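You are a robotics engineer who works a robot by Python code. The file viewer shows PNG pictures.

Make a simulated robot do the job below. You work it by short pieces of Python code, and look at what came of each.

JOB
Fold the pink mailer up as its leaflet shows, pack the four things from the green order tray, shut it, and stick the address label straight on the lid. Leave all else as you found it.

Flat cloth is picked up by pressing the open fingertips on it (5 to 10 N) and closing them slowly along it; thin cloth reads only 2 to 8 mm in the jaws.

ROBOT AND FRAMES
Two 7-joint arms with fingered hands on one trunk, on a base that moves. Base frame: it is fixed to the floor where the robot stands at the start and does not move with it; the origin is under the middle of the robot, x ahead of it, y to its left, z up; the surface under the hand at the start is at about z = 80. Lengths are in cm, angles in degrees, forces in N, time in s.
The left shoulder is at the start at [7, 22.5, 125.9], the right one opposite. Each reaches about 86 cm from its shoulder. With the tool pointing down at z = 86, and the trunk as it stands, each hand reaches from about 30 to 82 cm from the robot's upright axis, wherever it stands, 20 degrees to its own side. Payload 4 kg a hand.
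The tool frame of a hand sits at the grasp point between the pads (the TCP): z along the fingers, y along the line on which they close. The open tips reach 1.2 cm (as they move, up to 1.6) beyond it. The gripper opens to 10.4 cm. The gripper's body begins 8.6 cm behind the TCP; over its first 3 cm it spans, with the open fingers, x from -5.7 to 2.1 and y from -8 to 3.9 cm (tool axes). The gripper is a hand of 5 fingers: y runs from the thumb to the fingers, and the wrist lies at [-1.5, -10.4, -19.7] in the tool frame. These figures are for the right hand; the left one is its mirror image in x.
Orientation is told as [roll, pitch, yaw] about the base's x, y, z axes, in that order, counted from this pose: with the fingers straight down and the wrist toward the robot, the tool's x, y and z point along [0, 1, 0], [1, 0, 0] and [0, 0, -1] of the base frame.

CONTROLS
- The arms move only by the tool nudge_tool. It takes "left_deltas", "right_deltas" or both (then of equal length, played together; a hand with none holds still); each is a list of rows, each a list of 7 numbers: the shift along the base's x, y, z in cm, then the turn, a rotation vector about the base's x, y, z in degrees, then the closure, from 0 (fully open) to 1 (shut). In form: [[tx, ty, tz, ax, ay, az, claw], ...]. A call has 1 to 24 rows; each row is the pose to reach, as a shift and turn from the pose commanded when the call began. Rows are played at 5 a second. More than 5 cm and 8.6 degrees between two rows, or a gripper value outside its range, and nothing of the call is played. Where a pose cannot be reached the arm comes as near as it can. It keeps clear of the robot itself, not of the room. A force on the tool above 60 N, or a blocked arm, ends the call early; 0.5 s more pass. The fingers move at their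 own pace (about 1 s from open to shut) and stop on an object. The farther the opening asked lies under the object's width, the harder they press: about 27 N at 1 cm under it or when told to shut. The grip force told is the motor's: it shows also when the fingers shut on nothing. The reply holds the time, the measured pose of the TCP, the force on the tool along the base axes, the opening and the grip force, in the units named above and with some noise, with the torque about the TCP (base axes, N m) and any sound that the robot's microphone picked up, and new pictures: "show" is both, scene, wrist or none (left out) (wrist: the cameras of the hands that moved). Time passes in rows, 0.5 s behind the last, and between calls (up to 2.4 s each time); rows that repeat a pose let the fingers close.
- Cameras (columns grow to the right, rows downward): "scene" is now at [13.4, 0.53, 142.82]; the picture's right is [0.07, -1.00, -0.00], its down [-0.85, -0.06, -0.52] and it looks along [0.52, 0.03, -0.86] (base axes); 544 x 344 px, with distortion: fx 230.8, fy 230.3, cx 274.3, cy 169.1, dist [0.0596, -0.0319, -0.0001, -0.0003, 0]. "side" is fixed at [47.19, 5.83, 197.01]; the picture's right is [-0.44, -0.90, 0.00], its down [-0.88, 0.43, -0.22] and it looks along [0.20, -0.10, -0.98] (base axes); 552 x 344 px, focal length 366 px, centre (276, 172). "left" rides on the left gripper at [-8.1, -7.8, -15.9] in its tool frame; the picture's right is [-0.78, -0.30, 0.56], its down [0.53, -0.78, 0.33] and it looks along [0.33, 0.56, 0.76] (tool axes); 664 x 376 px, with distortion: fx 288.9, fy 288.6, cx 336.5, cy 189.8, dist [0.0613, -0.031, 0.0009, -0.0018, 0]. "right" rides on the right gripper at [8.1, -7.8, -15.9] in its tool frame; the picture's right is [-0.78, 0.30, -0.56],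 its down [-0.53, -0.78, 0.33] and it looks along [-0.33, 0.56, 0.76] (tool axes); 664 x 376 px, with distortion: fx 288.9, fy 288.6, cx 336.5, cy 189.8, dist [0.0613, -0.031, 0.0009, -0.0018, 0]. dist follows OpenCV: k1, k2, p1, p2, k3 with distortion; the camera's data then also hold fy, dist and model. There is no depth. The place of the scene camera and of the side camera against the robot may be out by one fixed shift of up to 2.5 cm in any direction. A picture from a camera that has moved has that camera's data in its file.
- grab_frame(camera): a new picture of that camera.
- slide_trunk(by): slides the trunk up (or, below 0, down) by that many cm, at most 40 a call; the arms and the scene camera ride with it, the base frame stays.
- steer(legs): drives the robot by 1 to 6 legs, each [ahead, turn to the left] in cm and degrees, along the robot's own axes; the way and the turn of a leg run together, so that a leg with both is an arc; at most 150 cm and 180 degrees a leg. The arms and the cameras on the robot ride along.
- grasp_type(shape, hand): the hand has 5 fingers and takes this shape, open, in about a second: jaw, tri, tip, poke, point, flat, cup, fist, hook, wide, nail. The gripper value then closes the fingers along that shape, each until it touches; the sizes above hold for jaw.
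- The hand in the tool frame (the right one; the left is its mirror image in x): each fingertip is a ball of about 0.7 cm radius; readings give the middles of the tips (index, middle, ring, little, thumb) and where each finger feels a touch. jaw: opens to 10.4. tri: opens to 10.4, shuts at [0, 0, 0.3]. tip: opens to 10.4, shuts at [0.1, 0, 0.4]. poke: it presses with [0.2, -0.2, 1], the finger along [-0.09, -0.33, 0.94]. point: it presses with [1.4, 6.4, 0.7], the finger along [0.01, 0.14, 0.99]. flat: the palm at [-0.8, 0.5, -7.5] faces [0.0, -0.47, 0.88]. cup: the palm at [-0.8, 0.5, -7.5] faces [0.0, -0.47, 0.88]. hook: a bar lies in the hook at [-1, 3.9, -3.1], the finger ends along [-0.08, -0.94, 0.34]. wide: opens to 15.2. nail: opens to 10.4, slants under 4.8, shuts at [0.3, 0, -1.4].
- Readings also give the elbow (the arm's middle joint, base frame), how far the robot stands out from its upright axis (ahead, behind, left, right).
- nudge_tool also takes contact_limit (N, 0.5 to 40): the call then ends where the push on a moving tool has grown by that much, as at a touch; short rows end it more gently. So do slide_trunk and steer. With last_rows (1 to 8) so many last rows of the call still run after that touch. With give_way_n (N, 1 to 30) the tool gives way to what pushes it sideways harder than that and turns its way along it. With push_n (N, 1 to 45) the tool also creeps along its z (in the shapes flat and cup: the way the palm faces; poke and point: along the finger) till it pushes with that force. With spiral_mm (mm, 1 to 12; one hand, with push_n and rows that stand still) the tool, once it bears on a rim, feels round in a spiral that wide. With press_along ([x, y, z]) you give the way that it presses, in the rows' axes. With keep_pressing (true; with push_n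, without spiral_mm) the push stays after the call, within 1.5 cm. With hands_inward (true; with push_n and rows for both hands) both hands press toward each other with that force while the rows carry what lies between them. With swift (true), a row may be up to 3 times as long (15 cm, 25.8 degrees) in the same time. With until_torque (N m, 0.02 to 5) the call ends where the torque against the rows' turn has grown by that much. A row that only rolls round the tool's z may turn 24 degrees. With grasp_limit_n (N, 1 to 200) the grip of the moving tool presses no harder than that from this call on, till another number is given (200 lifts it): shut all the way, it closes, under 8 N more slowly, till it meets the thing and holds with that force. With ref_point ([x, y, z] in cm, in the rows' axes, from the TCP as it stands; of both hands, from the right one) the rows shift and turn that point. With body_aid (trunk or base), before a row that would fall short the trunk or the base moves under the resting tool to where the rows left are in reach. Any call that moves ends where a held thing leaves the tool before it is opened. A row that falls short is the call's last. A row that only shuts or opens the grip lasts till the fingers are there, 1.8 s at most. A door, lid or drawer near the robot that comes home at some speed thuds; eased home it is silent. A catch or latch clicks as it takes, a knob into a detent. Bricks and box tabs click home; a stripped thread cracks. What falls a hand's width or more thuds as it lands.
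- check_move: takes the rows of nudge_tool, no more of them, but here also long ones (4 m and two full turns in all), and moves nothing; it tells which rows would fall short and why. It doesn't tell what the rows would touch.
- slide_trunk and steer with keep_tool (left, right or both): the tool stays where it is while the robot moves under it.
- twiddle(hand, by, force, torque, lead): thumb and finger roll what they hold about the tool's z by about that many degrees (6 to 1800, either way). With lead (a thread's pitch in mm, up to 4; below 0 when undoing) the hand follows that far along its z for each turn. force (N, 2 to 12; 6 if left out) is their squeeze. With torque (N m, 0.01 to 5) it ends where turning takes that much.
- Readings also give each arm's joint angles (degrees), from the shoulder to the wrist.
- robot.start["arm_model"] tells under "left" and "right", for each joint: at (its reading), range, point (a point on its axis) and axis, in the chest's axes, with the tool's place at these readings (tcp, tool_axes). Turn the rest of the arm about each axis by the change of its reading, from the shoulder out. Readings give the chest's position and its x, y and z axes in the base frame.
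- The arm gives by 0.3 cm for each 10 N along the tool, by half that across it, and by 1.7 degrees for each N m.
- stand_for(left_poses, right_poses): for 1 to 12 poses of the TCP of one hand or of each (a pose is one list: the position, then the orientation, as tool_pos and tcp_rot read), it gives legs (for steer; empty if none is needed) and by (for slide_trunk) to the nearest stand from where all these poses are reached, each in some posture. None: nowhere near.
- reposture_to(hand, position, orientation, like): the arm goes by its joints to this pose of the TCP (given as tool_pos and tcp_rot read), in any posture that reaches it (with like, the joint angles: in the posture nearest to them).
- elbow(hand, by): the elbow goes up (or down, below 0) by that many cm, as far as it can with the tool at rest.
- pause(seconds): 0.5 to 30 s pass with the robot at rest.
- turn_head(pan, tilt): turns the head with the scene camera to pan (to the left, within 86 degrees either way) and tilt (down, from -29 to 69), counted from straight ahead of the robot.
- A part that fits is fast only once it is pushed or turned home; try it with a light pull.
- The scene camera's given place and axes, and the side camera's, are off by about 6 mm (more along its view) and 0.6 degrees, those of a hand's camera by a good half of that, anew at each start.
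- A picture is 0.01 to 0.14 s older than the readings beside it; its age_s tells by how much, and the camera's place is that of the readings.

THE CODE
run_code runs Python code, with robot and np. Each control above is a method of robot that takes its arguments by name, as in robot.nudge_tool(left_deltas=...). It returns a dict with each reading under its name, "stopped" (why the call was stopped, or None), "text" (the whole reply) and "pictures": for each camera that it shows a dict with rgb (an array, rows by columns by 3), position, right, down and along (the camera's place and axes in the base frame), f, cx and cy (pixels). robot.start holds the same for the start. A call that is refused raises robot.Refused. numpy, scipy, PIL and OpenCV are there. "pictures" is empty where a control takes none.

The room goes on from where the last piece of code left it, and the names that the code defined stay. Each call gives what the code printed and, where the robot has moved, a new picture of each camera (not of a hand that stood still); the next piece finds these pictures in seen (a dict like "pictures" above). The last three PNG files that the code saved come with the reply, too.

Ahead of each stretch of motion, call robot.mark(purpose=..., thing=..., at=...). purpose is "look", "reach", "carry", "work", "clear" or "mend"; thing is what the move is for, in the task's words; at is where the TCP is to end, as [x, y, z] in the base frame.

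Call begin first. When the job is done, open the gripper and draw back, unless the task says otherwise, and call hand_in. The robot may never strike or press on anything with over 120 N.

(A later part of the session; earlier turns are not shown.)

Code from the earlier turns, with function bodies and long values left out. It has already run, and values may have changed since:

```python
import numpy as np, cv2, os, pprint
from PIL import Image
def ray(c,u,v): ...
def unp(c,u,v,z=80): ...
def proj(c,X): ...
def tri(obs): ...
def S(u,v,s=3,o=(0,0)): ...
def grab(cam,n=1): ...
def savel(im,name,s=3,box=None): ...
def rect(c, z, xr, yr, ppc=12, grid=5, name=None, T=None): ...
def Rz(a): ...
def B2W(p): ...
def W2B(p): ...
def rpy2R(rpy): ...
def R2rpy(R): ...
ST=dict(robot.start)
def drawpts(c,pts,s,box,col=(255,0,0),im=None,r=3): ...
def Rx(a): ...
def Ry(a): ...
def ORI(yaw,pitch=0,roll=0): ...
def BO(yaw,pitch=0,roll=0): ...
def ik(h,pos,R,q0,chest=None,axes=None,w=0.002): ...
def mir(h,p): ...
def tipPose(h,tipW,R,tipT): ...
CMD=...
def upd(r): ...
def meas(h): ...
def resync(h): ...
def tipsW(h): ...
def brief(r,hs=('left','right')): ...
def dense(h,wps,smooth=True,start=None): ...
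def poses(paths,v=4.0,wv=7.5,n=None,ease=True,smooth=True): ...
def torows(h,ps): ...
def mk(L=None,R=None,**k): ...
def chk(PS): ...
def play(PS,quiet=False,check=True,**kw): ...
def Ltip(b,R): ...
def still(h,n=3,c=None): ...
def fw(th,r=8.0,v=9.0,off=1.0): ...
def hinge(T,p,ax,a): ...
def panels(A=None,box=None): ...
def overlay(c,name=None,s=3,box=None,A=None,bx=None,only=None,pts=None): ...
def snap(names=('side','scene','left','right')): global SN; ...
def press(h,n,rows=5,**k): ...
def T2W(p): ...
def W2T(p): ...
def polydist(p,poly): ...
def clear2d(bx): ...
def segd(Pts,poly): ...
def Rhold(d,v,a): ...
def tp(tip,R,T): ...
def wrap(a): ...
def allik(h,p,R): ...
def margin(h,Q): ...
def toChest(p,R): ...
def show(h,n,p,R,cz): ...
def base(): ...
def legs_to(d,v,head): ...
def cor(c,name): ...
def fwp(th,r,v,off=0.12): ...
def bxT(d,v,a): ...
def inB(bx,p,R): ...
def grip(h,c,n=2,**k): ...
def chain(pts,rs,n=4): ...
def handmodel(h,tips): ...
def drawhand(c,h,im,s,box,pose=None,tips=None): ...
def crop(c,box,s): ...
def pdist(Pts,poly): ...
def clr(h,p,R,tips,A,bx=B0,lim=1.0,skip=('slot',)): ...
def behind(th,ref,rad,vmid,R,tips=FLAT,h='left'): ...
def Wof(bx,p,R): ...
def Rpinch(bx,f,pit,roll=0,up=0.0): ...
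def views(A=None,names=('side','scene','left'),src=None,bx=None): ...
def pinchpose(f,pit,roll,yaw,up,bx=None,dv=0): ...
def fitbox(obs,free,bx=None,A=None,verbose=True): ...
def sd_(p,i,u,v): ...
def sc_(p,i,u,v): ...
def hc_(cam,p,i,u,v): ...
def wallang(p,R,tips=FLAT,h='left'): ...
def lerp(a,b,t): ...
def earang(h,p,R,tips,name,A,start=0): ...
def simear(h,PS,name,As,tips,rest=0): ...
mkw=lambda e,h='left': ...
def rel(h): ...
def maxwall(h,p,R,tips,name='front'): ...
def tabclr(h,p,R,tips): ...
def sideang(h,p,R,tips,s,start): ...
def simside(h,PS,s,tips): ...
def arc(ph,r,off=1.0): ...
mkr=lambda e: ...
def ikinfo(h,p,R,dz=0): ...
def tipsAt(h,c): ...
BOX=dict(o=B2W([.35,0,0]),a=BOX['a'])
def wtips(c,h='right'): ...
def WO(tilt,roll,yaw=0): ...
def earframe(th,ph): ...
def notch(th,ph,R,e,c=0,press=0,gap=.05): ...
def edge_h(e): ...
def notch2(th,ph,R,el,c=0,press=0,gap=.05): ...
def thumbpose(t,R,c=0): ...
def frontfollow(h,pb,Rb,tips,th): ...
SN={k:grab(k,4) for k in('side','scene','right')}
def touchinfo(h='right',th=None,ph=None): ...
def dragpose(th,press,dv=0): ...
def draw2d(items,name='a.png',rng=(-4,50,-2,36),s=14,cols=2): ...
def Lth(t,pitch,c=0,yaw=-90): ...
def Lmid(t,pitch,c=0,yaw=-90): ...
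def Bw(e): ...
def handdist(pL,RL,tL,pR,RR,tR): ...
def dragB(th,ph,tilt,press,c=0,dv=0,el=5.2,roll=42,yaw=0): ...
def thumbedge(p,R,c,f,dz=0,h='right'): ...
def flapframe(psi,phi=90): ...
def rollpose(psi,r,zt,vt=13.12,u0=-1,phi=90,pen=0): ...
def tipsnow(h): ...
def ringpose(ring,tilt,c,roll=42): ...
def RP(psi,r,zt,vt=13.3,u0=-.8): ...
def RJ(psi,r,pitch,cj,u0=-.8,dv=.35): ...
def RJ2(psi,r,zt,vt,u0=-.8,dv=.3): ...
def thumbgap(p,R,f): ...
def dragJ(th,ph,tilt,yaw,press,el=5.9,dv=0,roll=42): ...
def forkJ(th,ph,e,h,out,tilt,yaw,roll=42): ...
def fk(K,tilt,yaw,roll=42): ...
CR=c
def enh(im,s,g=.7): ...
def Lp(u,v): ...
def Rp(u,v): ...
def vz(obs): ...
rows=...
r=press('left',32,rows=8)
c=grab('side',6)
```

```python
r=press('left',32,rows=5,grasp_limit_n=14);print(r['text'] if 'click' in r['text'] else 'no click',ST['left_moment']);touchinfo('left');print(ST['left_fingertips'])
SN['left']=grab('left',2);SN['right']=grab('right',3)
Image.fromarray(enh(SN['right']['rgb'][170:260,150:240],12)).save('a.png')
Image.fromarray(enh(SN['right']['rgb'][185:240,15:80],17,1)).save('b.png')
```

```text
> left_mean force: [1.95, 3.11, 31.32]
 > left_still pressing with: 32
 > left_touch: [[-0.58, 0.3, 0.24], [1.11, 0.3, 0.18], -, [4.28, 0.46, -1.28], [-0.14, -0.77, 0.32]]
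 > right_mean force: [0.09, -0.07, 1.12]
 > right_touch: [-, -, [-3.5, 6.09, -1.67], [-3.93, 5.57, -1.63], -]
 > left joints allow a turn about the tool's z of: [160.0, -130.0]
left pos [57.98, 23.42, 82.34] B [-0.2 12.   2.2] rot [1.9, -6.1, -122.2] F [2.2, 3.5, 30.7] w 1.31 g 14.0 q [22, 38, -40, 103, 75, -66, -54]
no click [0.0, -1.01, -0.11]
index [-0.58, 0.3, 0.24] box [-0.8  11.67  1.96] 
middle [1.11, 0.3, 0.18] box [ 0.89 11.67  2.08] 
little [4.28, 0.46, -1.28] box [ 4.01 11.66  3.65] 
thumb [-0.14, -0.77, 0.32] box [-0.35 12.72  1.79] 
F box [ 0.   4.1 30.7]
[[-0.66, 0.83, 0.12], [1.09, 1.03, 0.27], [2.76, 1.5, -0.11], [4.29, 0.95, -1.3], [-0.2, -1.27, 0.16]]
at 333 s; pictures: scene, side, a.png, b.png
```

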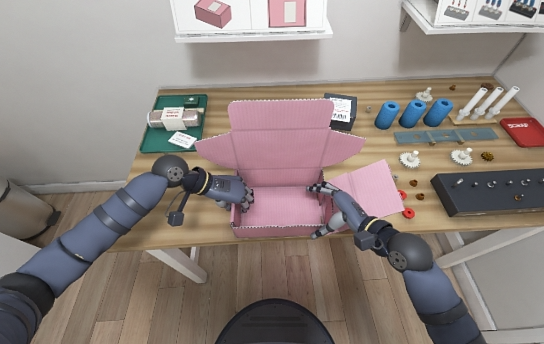

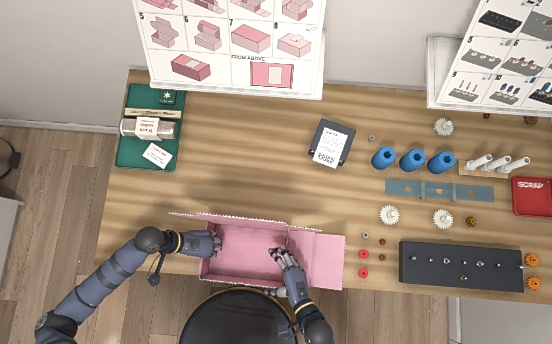

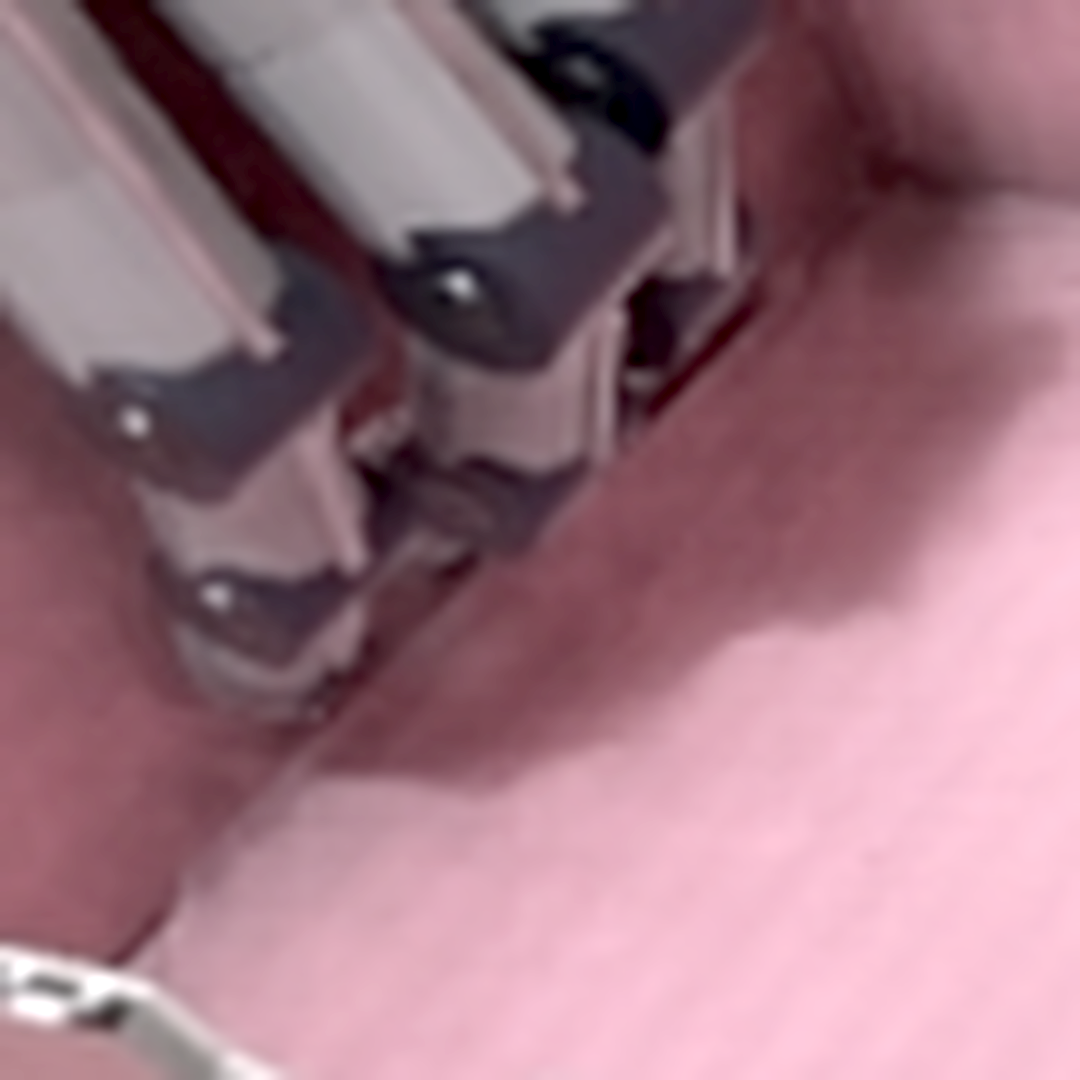

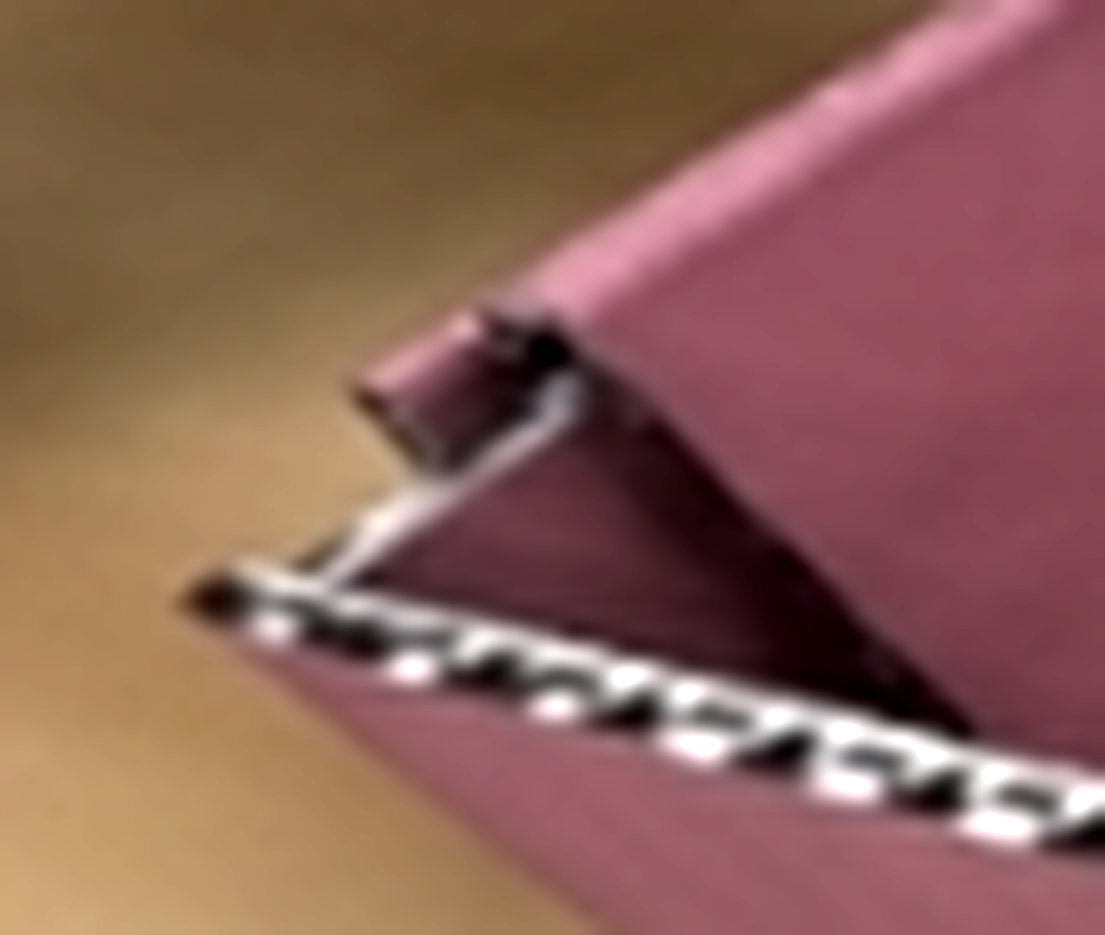

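```python
resync('right');p,R=rel('right');print(p)
e=[(p+[.4,0,.1],R,0),(p+[1.15,0,.3],R,0)]
robot.mark(purpose='mend',thing='front wall of the pink mailer',at=inB(BOX,*e[-1][:2])[0].tolist())
r=play(mk(R=Bw(e),v=.25));touchinfo('right',90,91);print(r['text'] if 'click' in r['text'] else 'no click',ST['left_wrist_force'],ST['left_tool_pos'])
snap();views({'front':90,'tL':75,'iL':105},names=('left','right'))
Image.fromarray(enh(SN['right']['rgb'][130:320,10:260],5)).save('c.png')
```

```text
[-4.46 -7.6   8.39]
7 rows: every row is in reach
 > left_still pressing with: 32
 > left_touch: [[-0.62, 0.3, 0.14], [1.16, 0.38, 0.2], -, -, [-0.12, -0.8, 0.32]]
 > right_touch: [-, -, [-3.43, 6.06, -1.6], [-4.02, 5.72, -1.58], [0.02, -4.44, -3.24]]
 > right joints allow a turn about the tool's z of: [50.0, -30.0]
right pos [44.86, 8.49, 89.03] B [-3.5 -7.6  8.9] rot [41.8, -13.1, -33.6] F [-3.2, 1.4, 1.2] w 9.33 g 0.1 q [-19, 22, -10, 128, 38, -43, 24]
ring [-3.43, 6.06, -1.6] box [  2.54 -11.42   9.19] (' ear e,h,out', array([ 5.37,  9.09, -0.48]))
little [-4.02, 5.72, -1.58] box [  2.29 -11.84   8.71] (' ear e,h,out', array([ 5.61,  8.61, -0.06]))
thumb [0.02, -4.44, -3.24] box [-8.43 -9.61 10.24] (' ear e,h,out', array([16.37, 10.14, -2.11]))
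F box [-3.5 -0.5  1.2]
no click [1.3, -0.7, 30.8] [57.78, 23.19, 82.39]
at 336 s; pictures: scene, right, side, a.png, b.png, c.png
```

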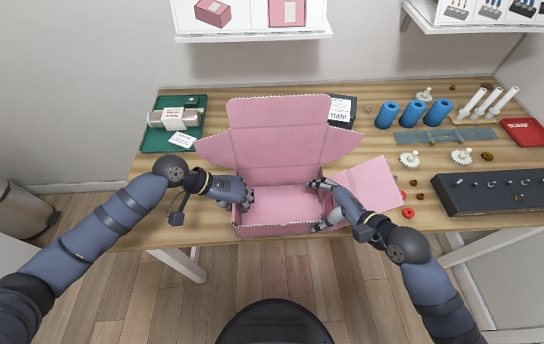

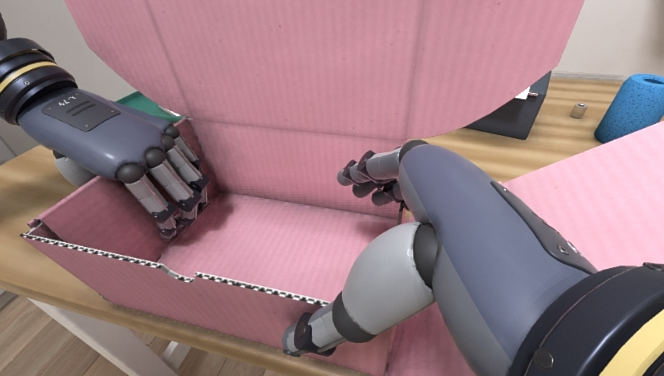

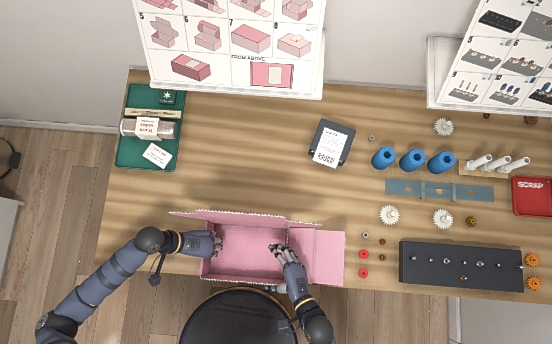

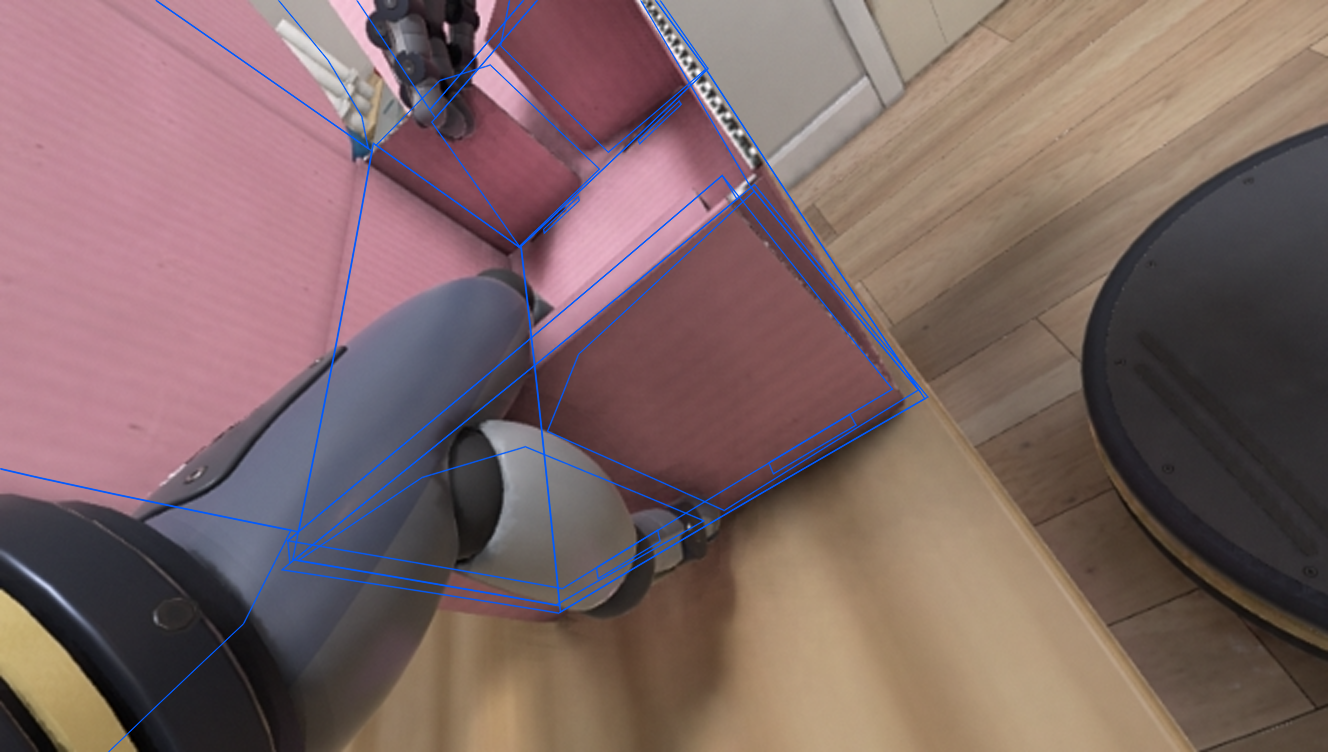

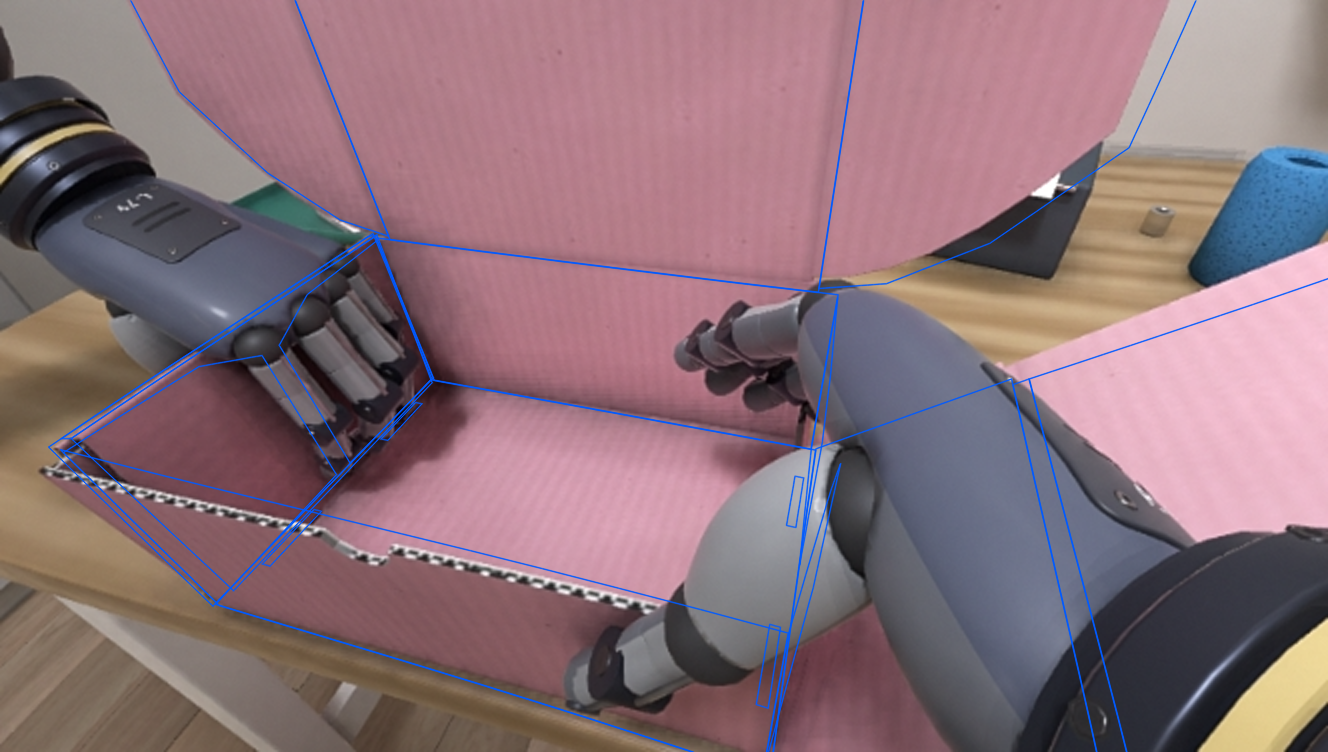

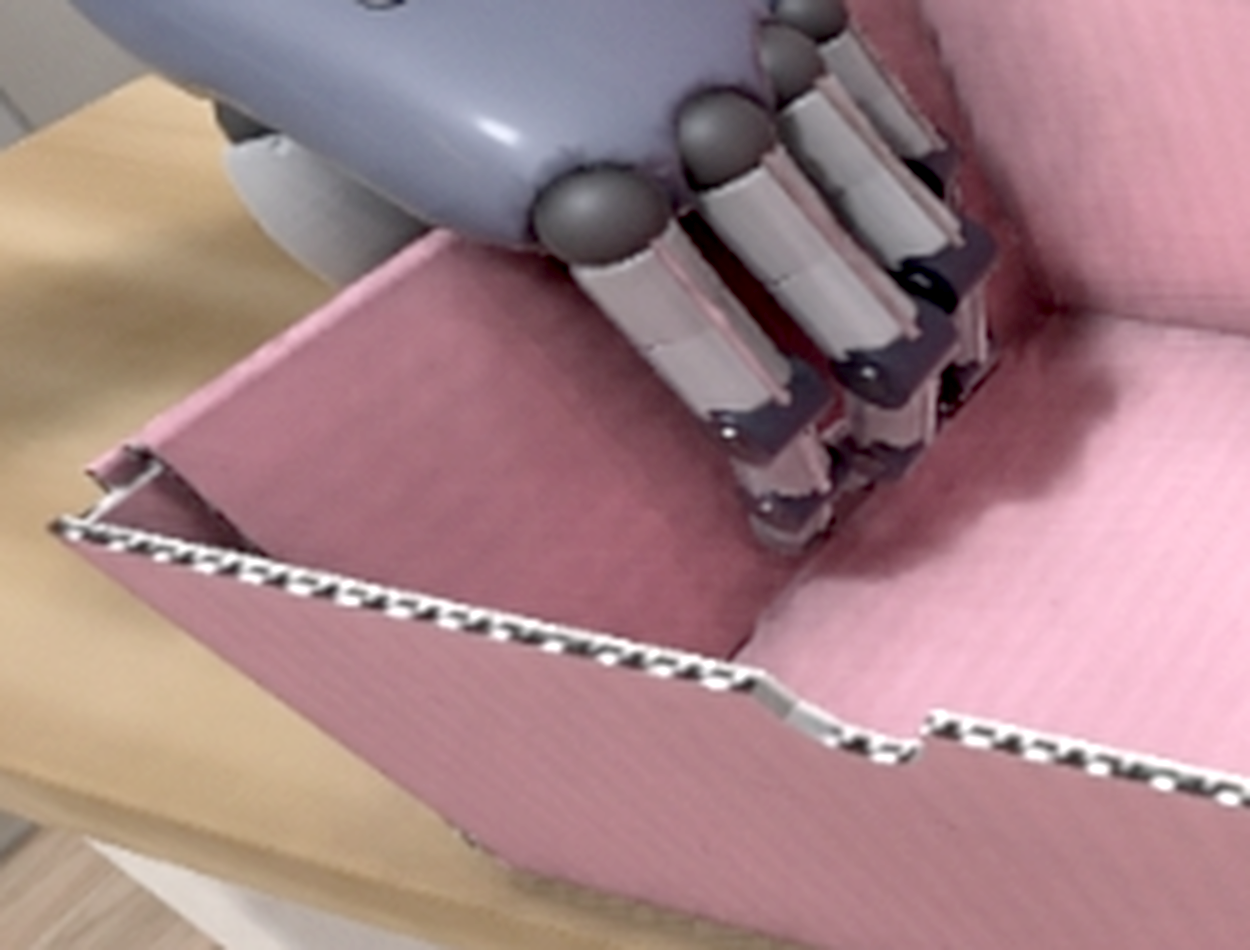

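```python
robot.mark(purpose='mend',thing='left inner flap of the pink mailer (tabs into slots)',at=list(ST['left_tool_pos']))
r=press('left',44,rows=8,grasp_limit_n=4);print(r['text'] if 'click' in r['text'] else 'no click',ST['left_moment']);touchinfo('left');print(ST['left_fingertips'])
SN['left']=grab('left',2);SN['right']=grab('right',3)
Image.fromarray(enh(SN['right']['rgb'][180:270,145:235],12)).save('a.png')
Image.fromarray(enh(SN['right']['rgb'][200:255,10:75],17,1)).save('b.png')
Image.fromarray(enh(SN['left']['rgb'][65:135,325:405],14,1)).save('c.png')
```

```text
STOPPED: stopped in row 8 (left hand): the held thing left the tool; the commanded pose is now the measured one
 > left_mean force: [1.64, 2.09, 41.1]
 > left_touch: [[-0.59, 0.5, 0.28], -, -, -, [-0.15, -0.84, 0.44]]
 > right_mean force: [-1.69, 0.36, 0.06]
 > right_touch: [-, -, [-3.47, 6.21, -1.7], [-3.95, 5.59, -1.62], -]
 > left joints allow a turn about the tool's z of: [160.0, -130.0]
 > stopped in row 8 (left hand): the held thing left the tool; the commanded pose is now the measured one
left pos [58.09, 22.94, 82.46] B [ 0.1 11.6  2.3] rot [2.8, -6.4, -122.2] F [-1.6, 1.7, 7.9] w 1.36 g 4.0 q [22, 38, -40, 104, 74, -66, -54]
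no click [0.13, -0.26, -0.01]
index [-0.59, 0.5, 0.28] box [-0.46 11.11  2.06] 
thumb [-0.15, -0.84, 0.44] box [-0.   12.43  1.77] 
F box [-2.3  0.6  7.9]
[[-0.54, 1.15, 0.24], [1.14, 1.29, 0.28], [2.73, 1.65, -0.05], [4.22, 0.99, -1.17], [-0.08, -1.47, 0.24]]
at 338 s; pictures: scene, right, side, a.png, b.png, c.png
```

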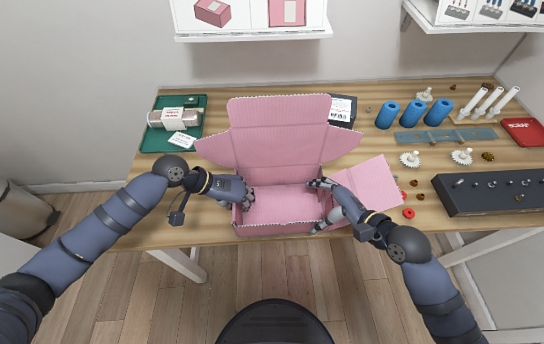

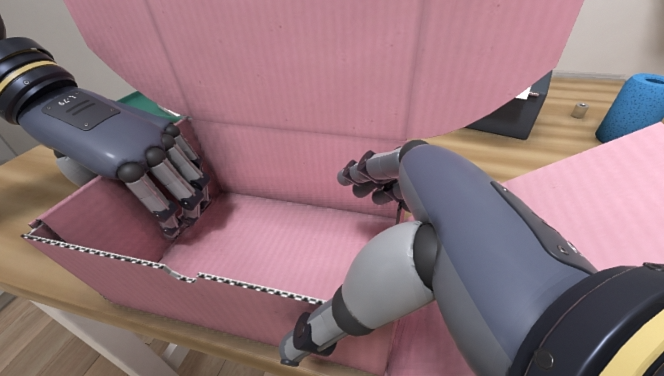

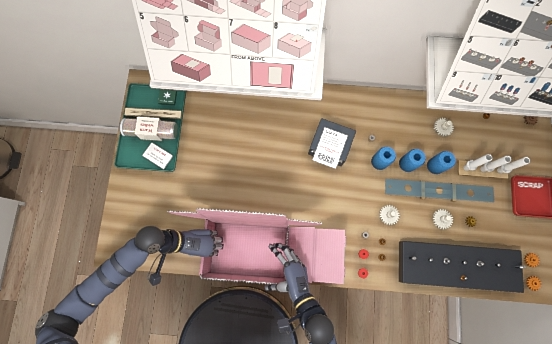

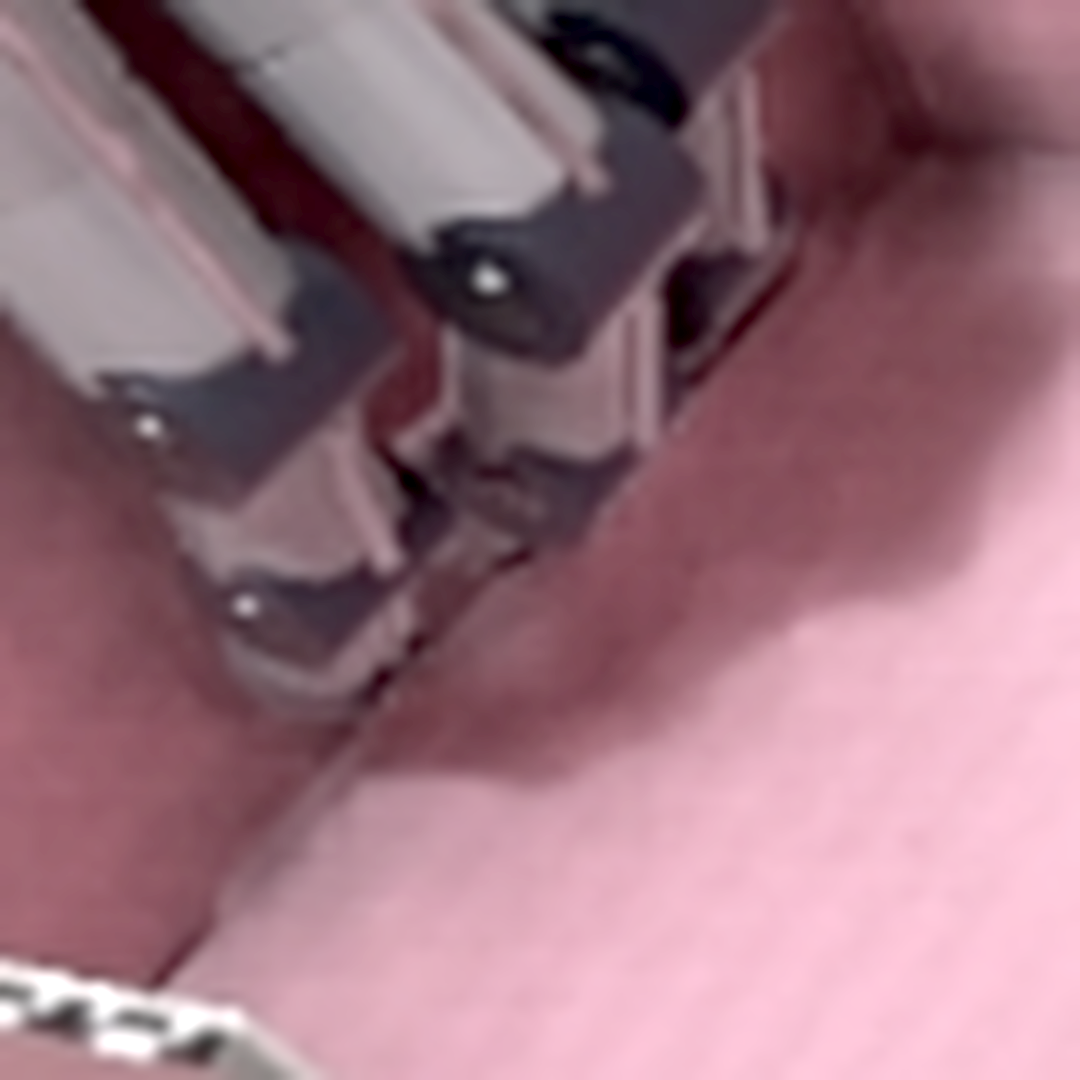

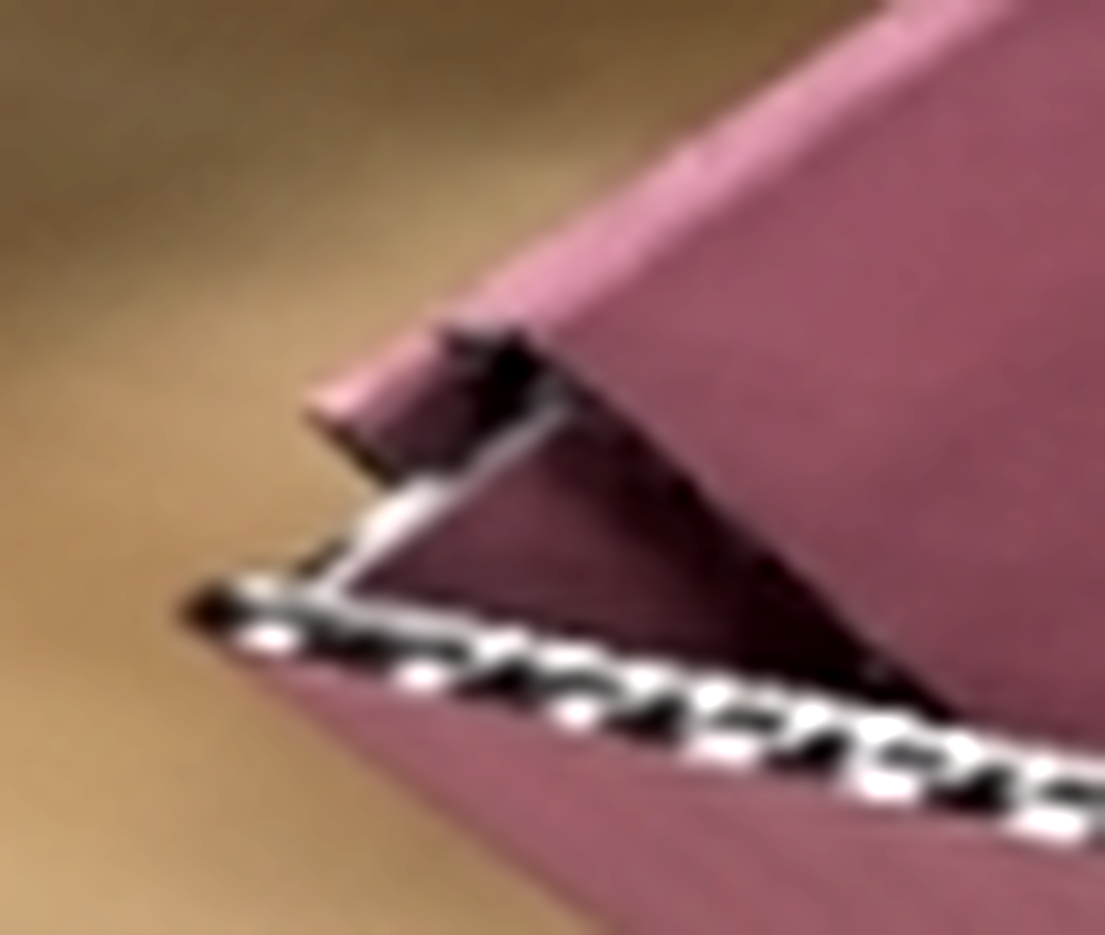

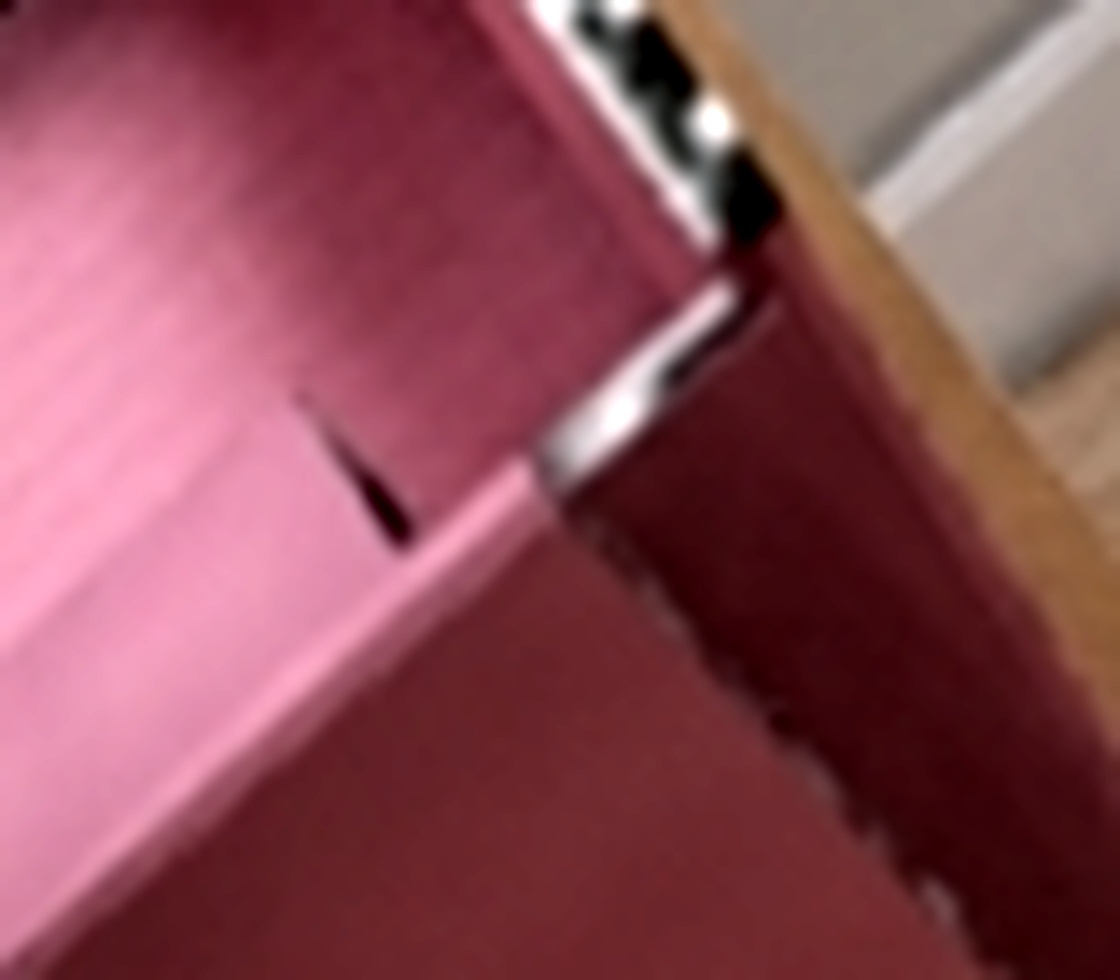

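```python
resync('right')
p=W2B(CMD['left'][0]);print(p)
rows=[(p+[-.1*f,.15*f,0],ORI(-90+1.5*f,6),1) for f in(.5,1,1,1)]
r=play({'left':Bw(rows)},grasp_limit_n=11);touchinfo('left');print(ST['left_fingertips'])
if not r['stopped']:
    r=press('left',44,rows=8);print(r['text'] if 'click' in r['text'] else 'no click',ST['left_moment']);touchinfo('left');print(ST['left_fingertips'])
SN['left']=grab('left',2);SN['right']=grab('right',3)
Image.fromarray(enh(SN['right']['rgb'][180:270,145:235],12)).save('a.png')
Image.fromarray(enh(SN['right']['rgb'][200:255,10:75],17,1)).save('b.png')
Image.fromarray(enh(SN['left']['rgb'][65:135,325:405],14,1)).save('c.png')
```

```text
[ 0.12 11.64  2.31]
4 rows: every row is in reach
 > left_mean force: [-1.88, 0.19, 9.8]
 > left_touch: [[-0.56, 0.4, 0.28], [1.13, 0.38, 0.16], -, -, [0.07, -0.83, 0.3]]
 > right_mean force: [0.28, -0.44, 0.82]
 > right_touch: [-, -, [-3.5, 6.17, -1.47], [-3.85, 5.63, -1.45], -]
 > left joints allow a turn about the tool's z of: [160.0, -140.0]
left pos [58.14, 22.93, 82.53] B [ 0.2 11.7  2.4] rot [0.8, -5.8, -120.7] F [-1.8, 0.1, 10.0] w 1.12 g 10.9 q [22, 37, -40, 103, 74, -66, -52]
index [-0.56, 0.4, 0.28] box [-0.38 11.22  2.13] 
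middle [1.13, 0.38, 0.16] box [ 1.31 11.29  2.27] 
thumb [0.07, -0.83, 0.3] box [ 0.23 12.46  2.  ] 
F box [-1.6 -0.9 10. ]
[[-0.56, 0.93, 0.38], [1.08, 1.07, 0.17], [2.76, 1.11, -0.11], [4.22, 0.99, -1.17], [-0.03, -1.3, 0.29]]
 > left_mean force: [-0.56, 6.64, 35.73]
 > left_still pressing with: 44
 > left_touch: [[-0.6, 0.26, 0.19], -, -, -, [-0.13, -0.91, 0.36]]
 > right_mean force: [0.13, -0.47, 0.33]
 > right_touch: [-, -, -, [-4.49, 3.83, -3.46], -]
 > left joints allow a turn about the tool's z of: [160.0, -130.0]
left pos [58.08, 22.91, 82.48] B [ 0.1 11.6  2.3] rot [1.9, -6.2, -120.5] F [-0.6, 9.1, 42.8] w 1.19 g 11.0 q [22, 37, -40, 103, 74, -65, -53]
no click [-0.01, -1.07, -0.11]
index [-0.6, 0.26, 0.19] box [-0.46 11.31  2.15] 
thumb [-0.13, -0.91, 0.36] box [-0.01 12.47  1.87] 
F box [-5.3  7.4 42.8]
[[-0.6, 0.88, 0.29], [1.08, 1.07, 0.17], [2.76, 1.11, -0.11], [4.25, 0.98, -1.19], [-0.11, -1.45, 0.28]]
at 342 s; pictures: scene, side, a.png, b.png, c.png
```

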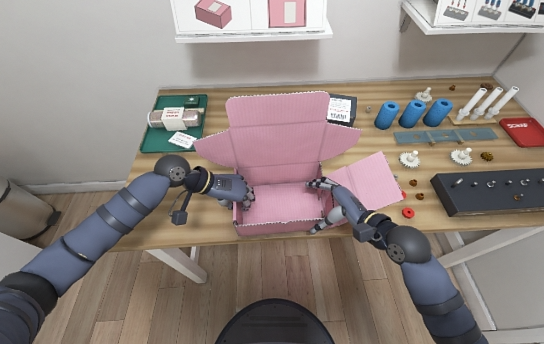

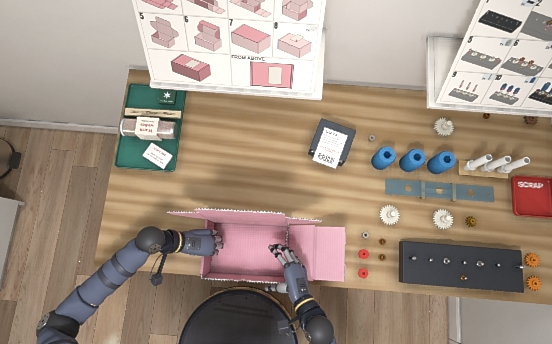

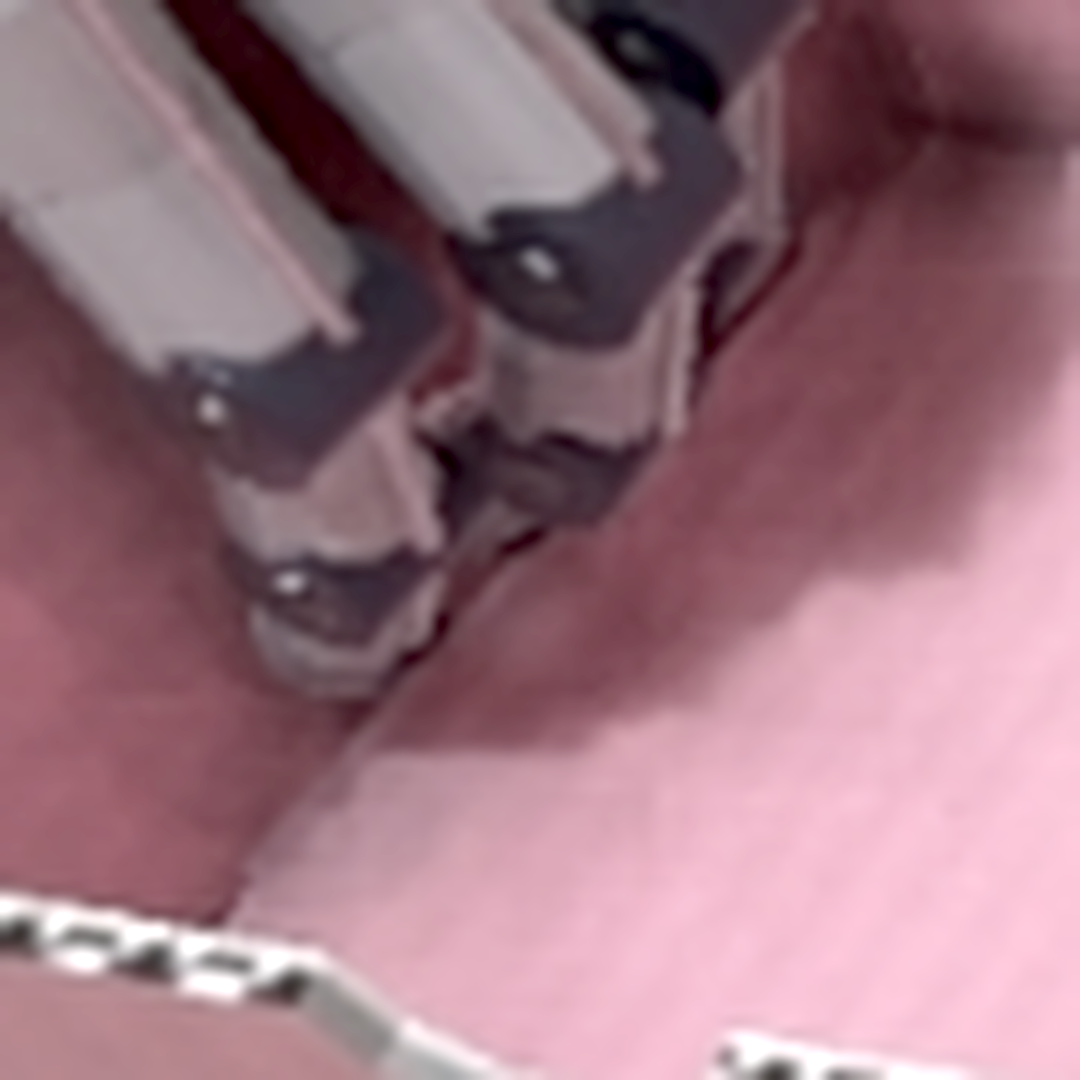

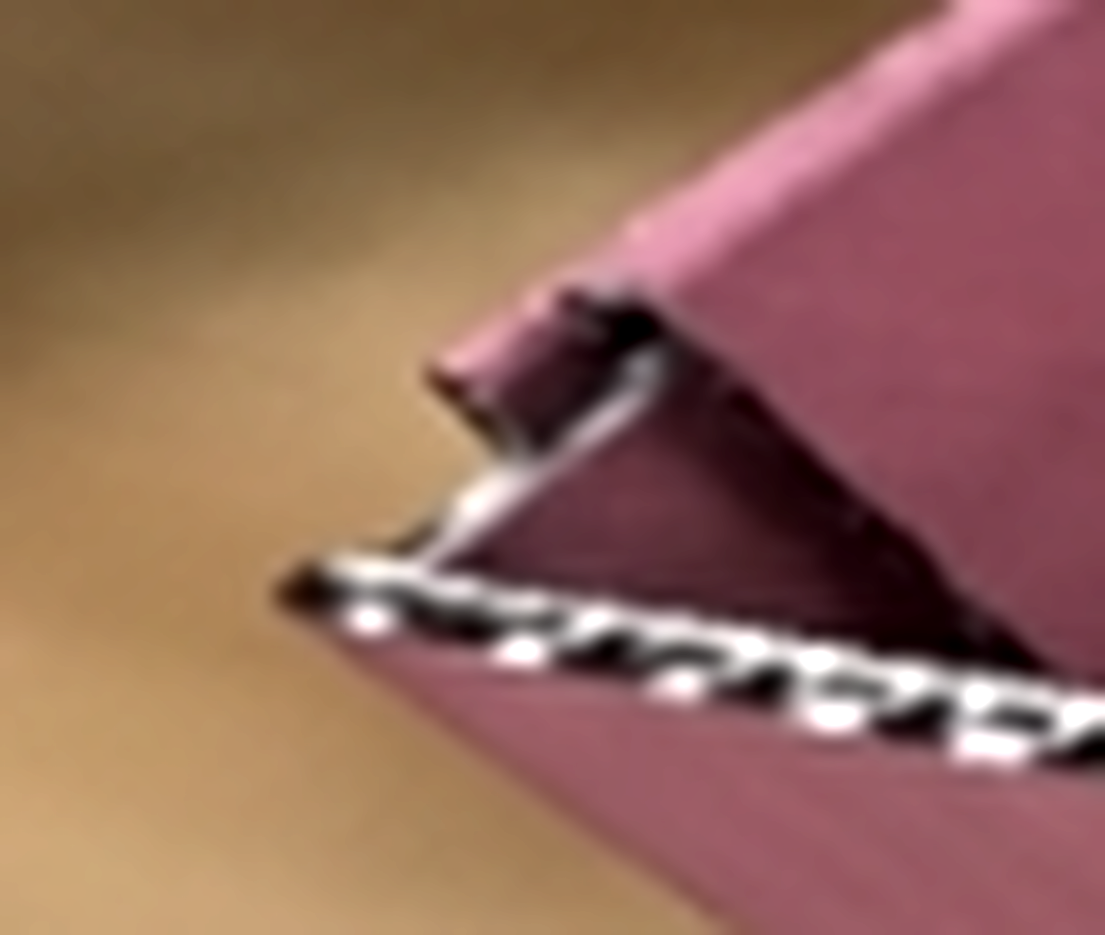

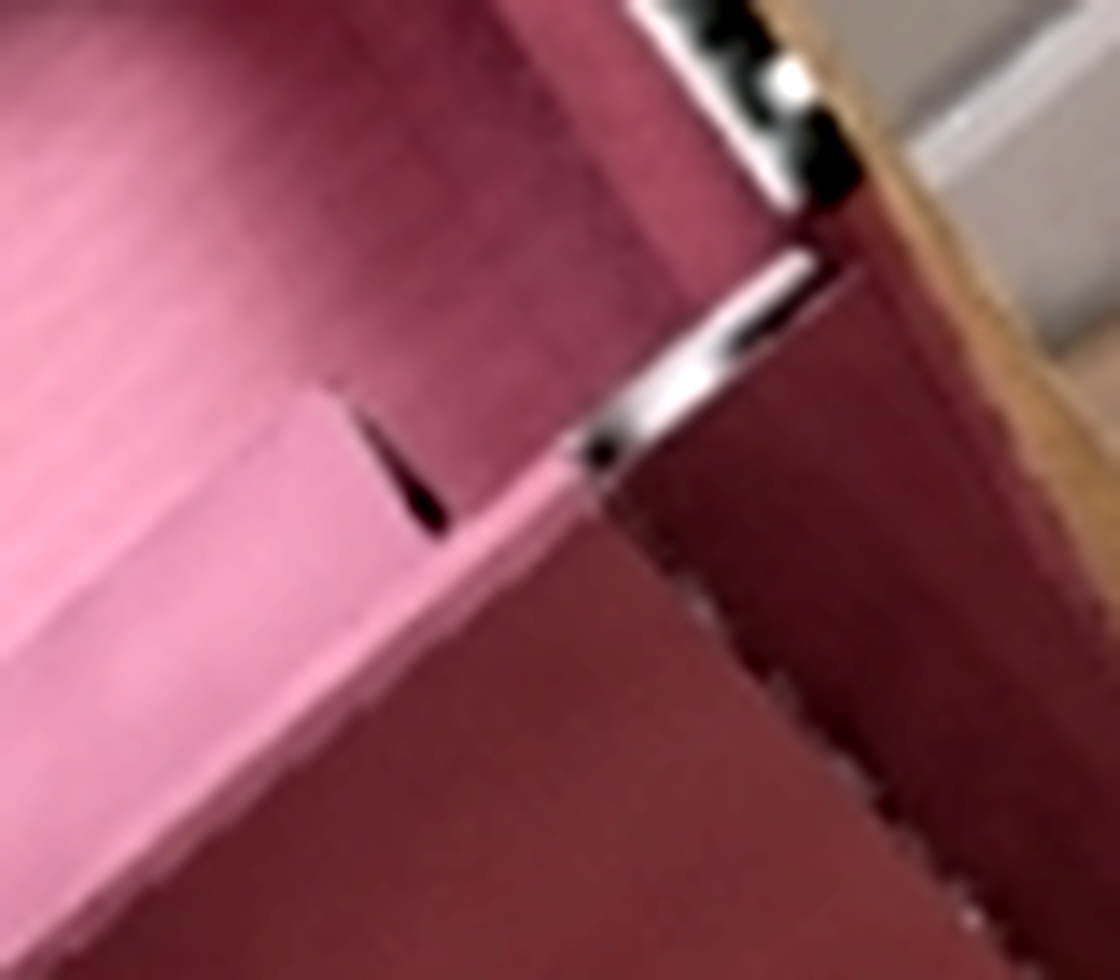

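```python
SN['right']=grab('right',6)
Image.fromarray(enh(SN['right']['rgb'][225:320,90:200],11,1)).save('a.png')
Image.fromarray(enh(CR['rgb'][215:310,85:195],11,1)).save('b.png')
Image.fromarray(enh(SN['right']['rgb'][100:340,0:330],4,1)).save('c.png')
```

```text
at 342 s; pictures: a.png, b.png, c.png
```

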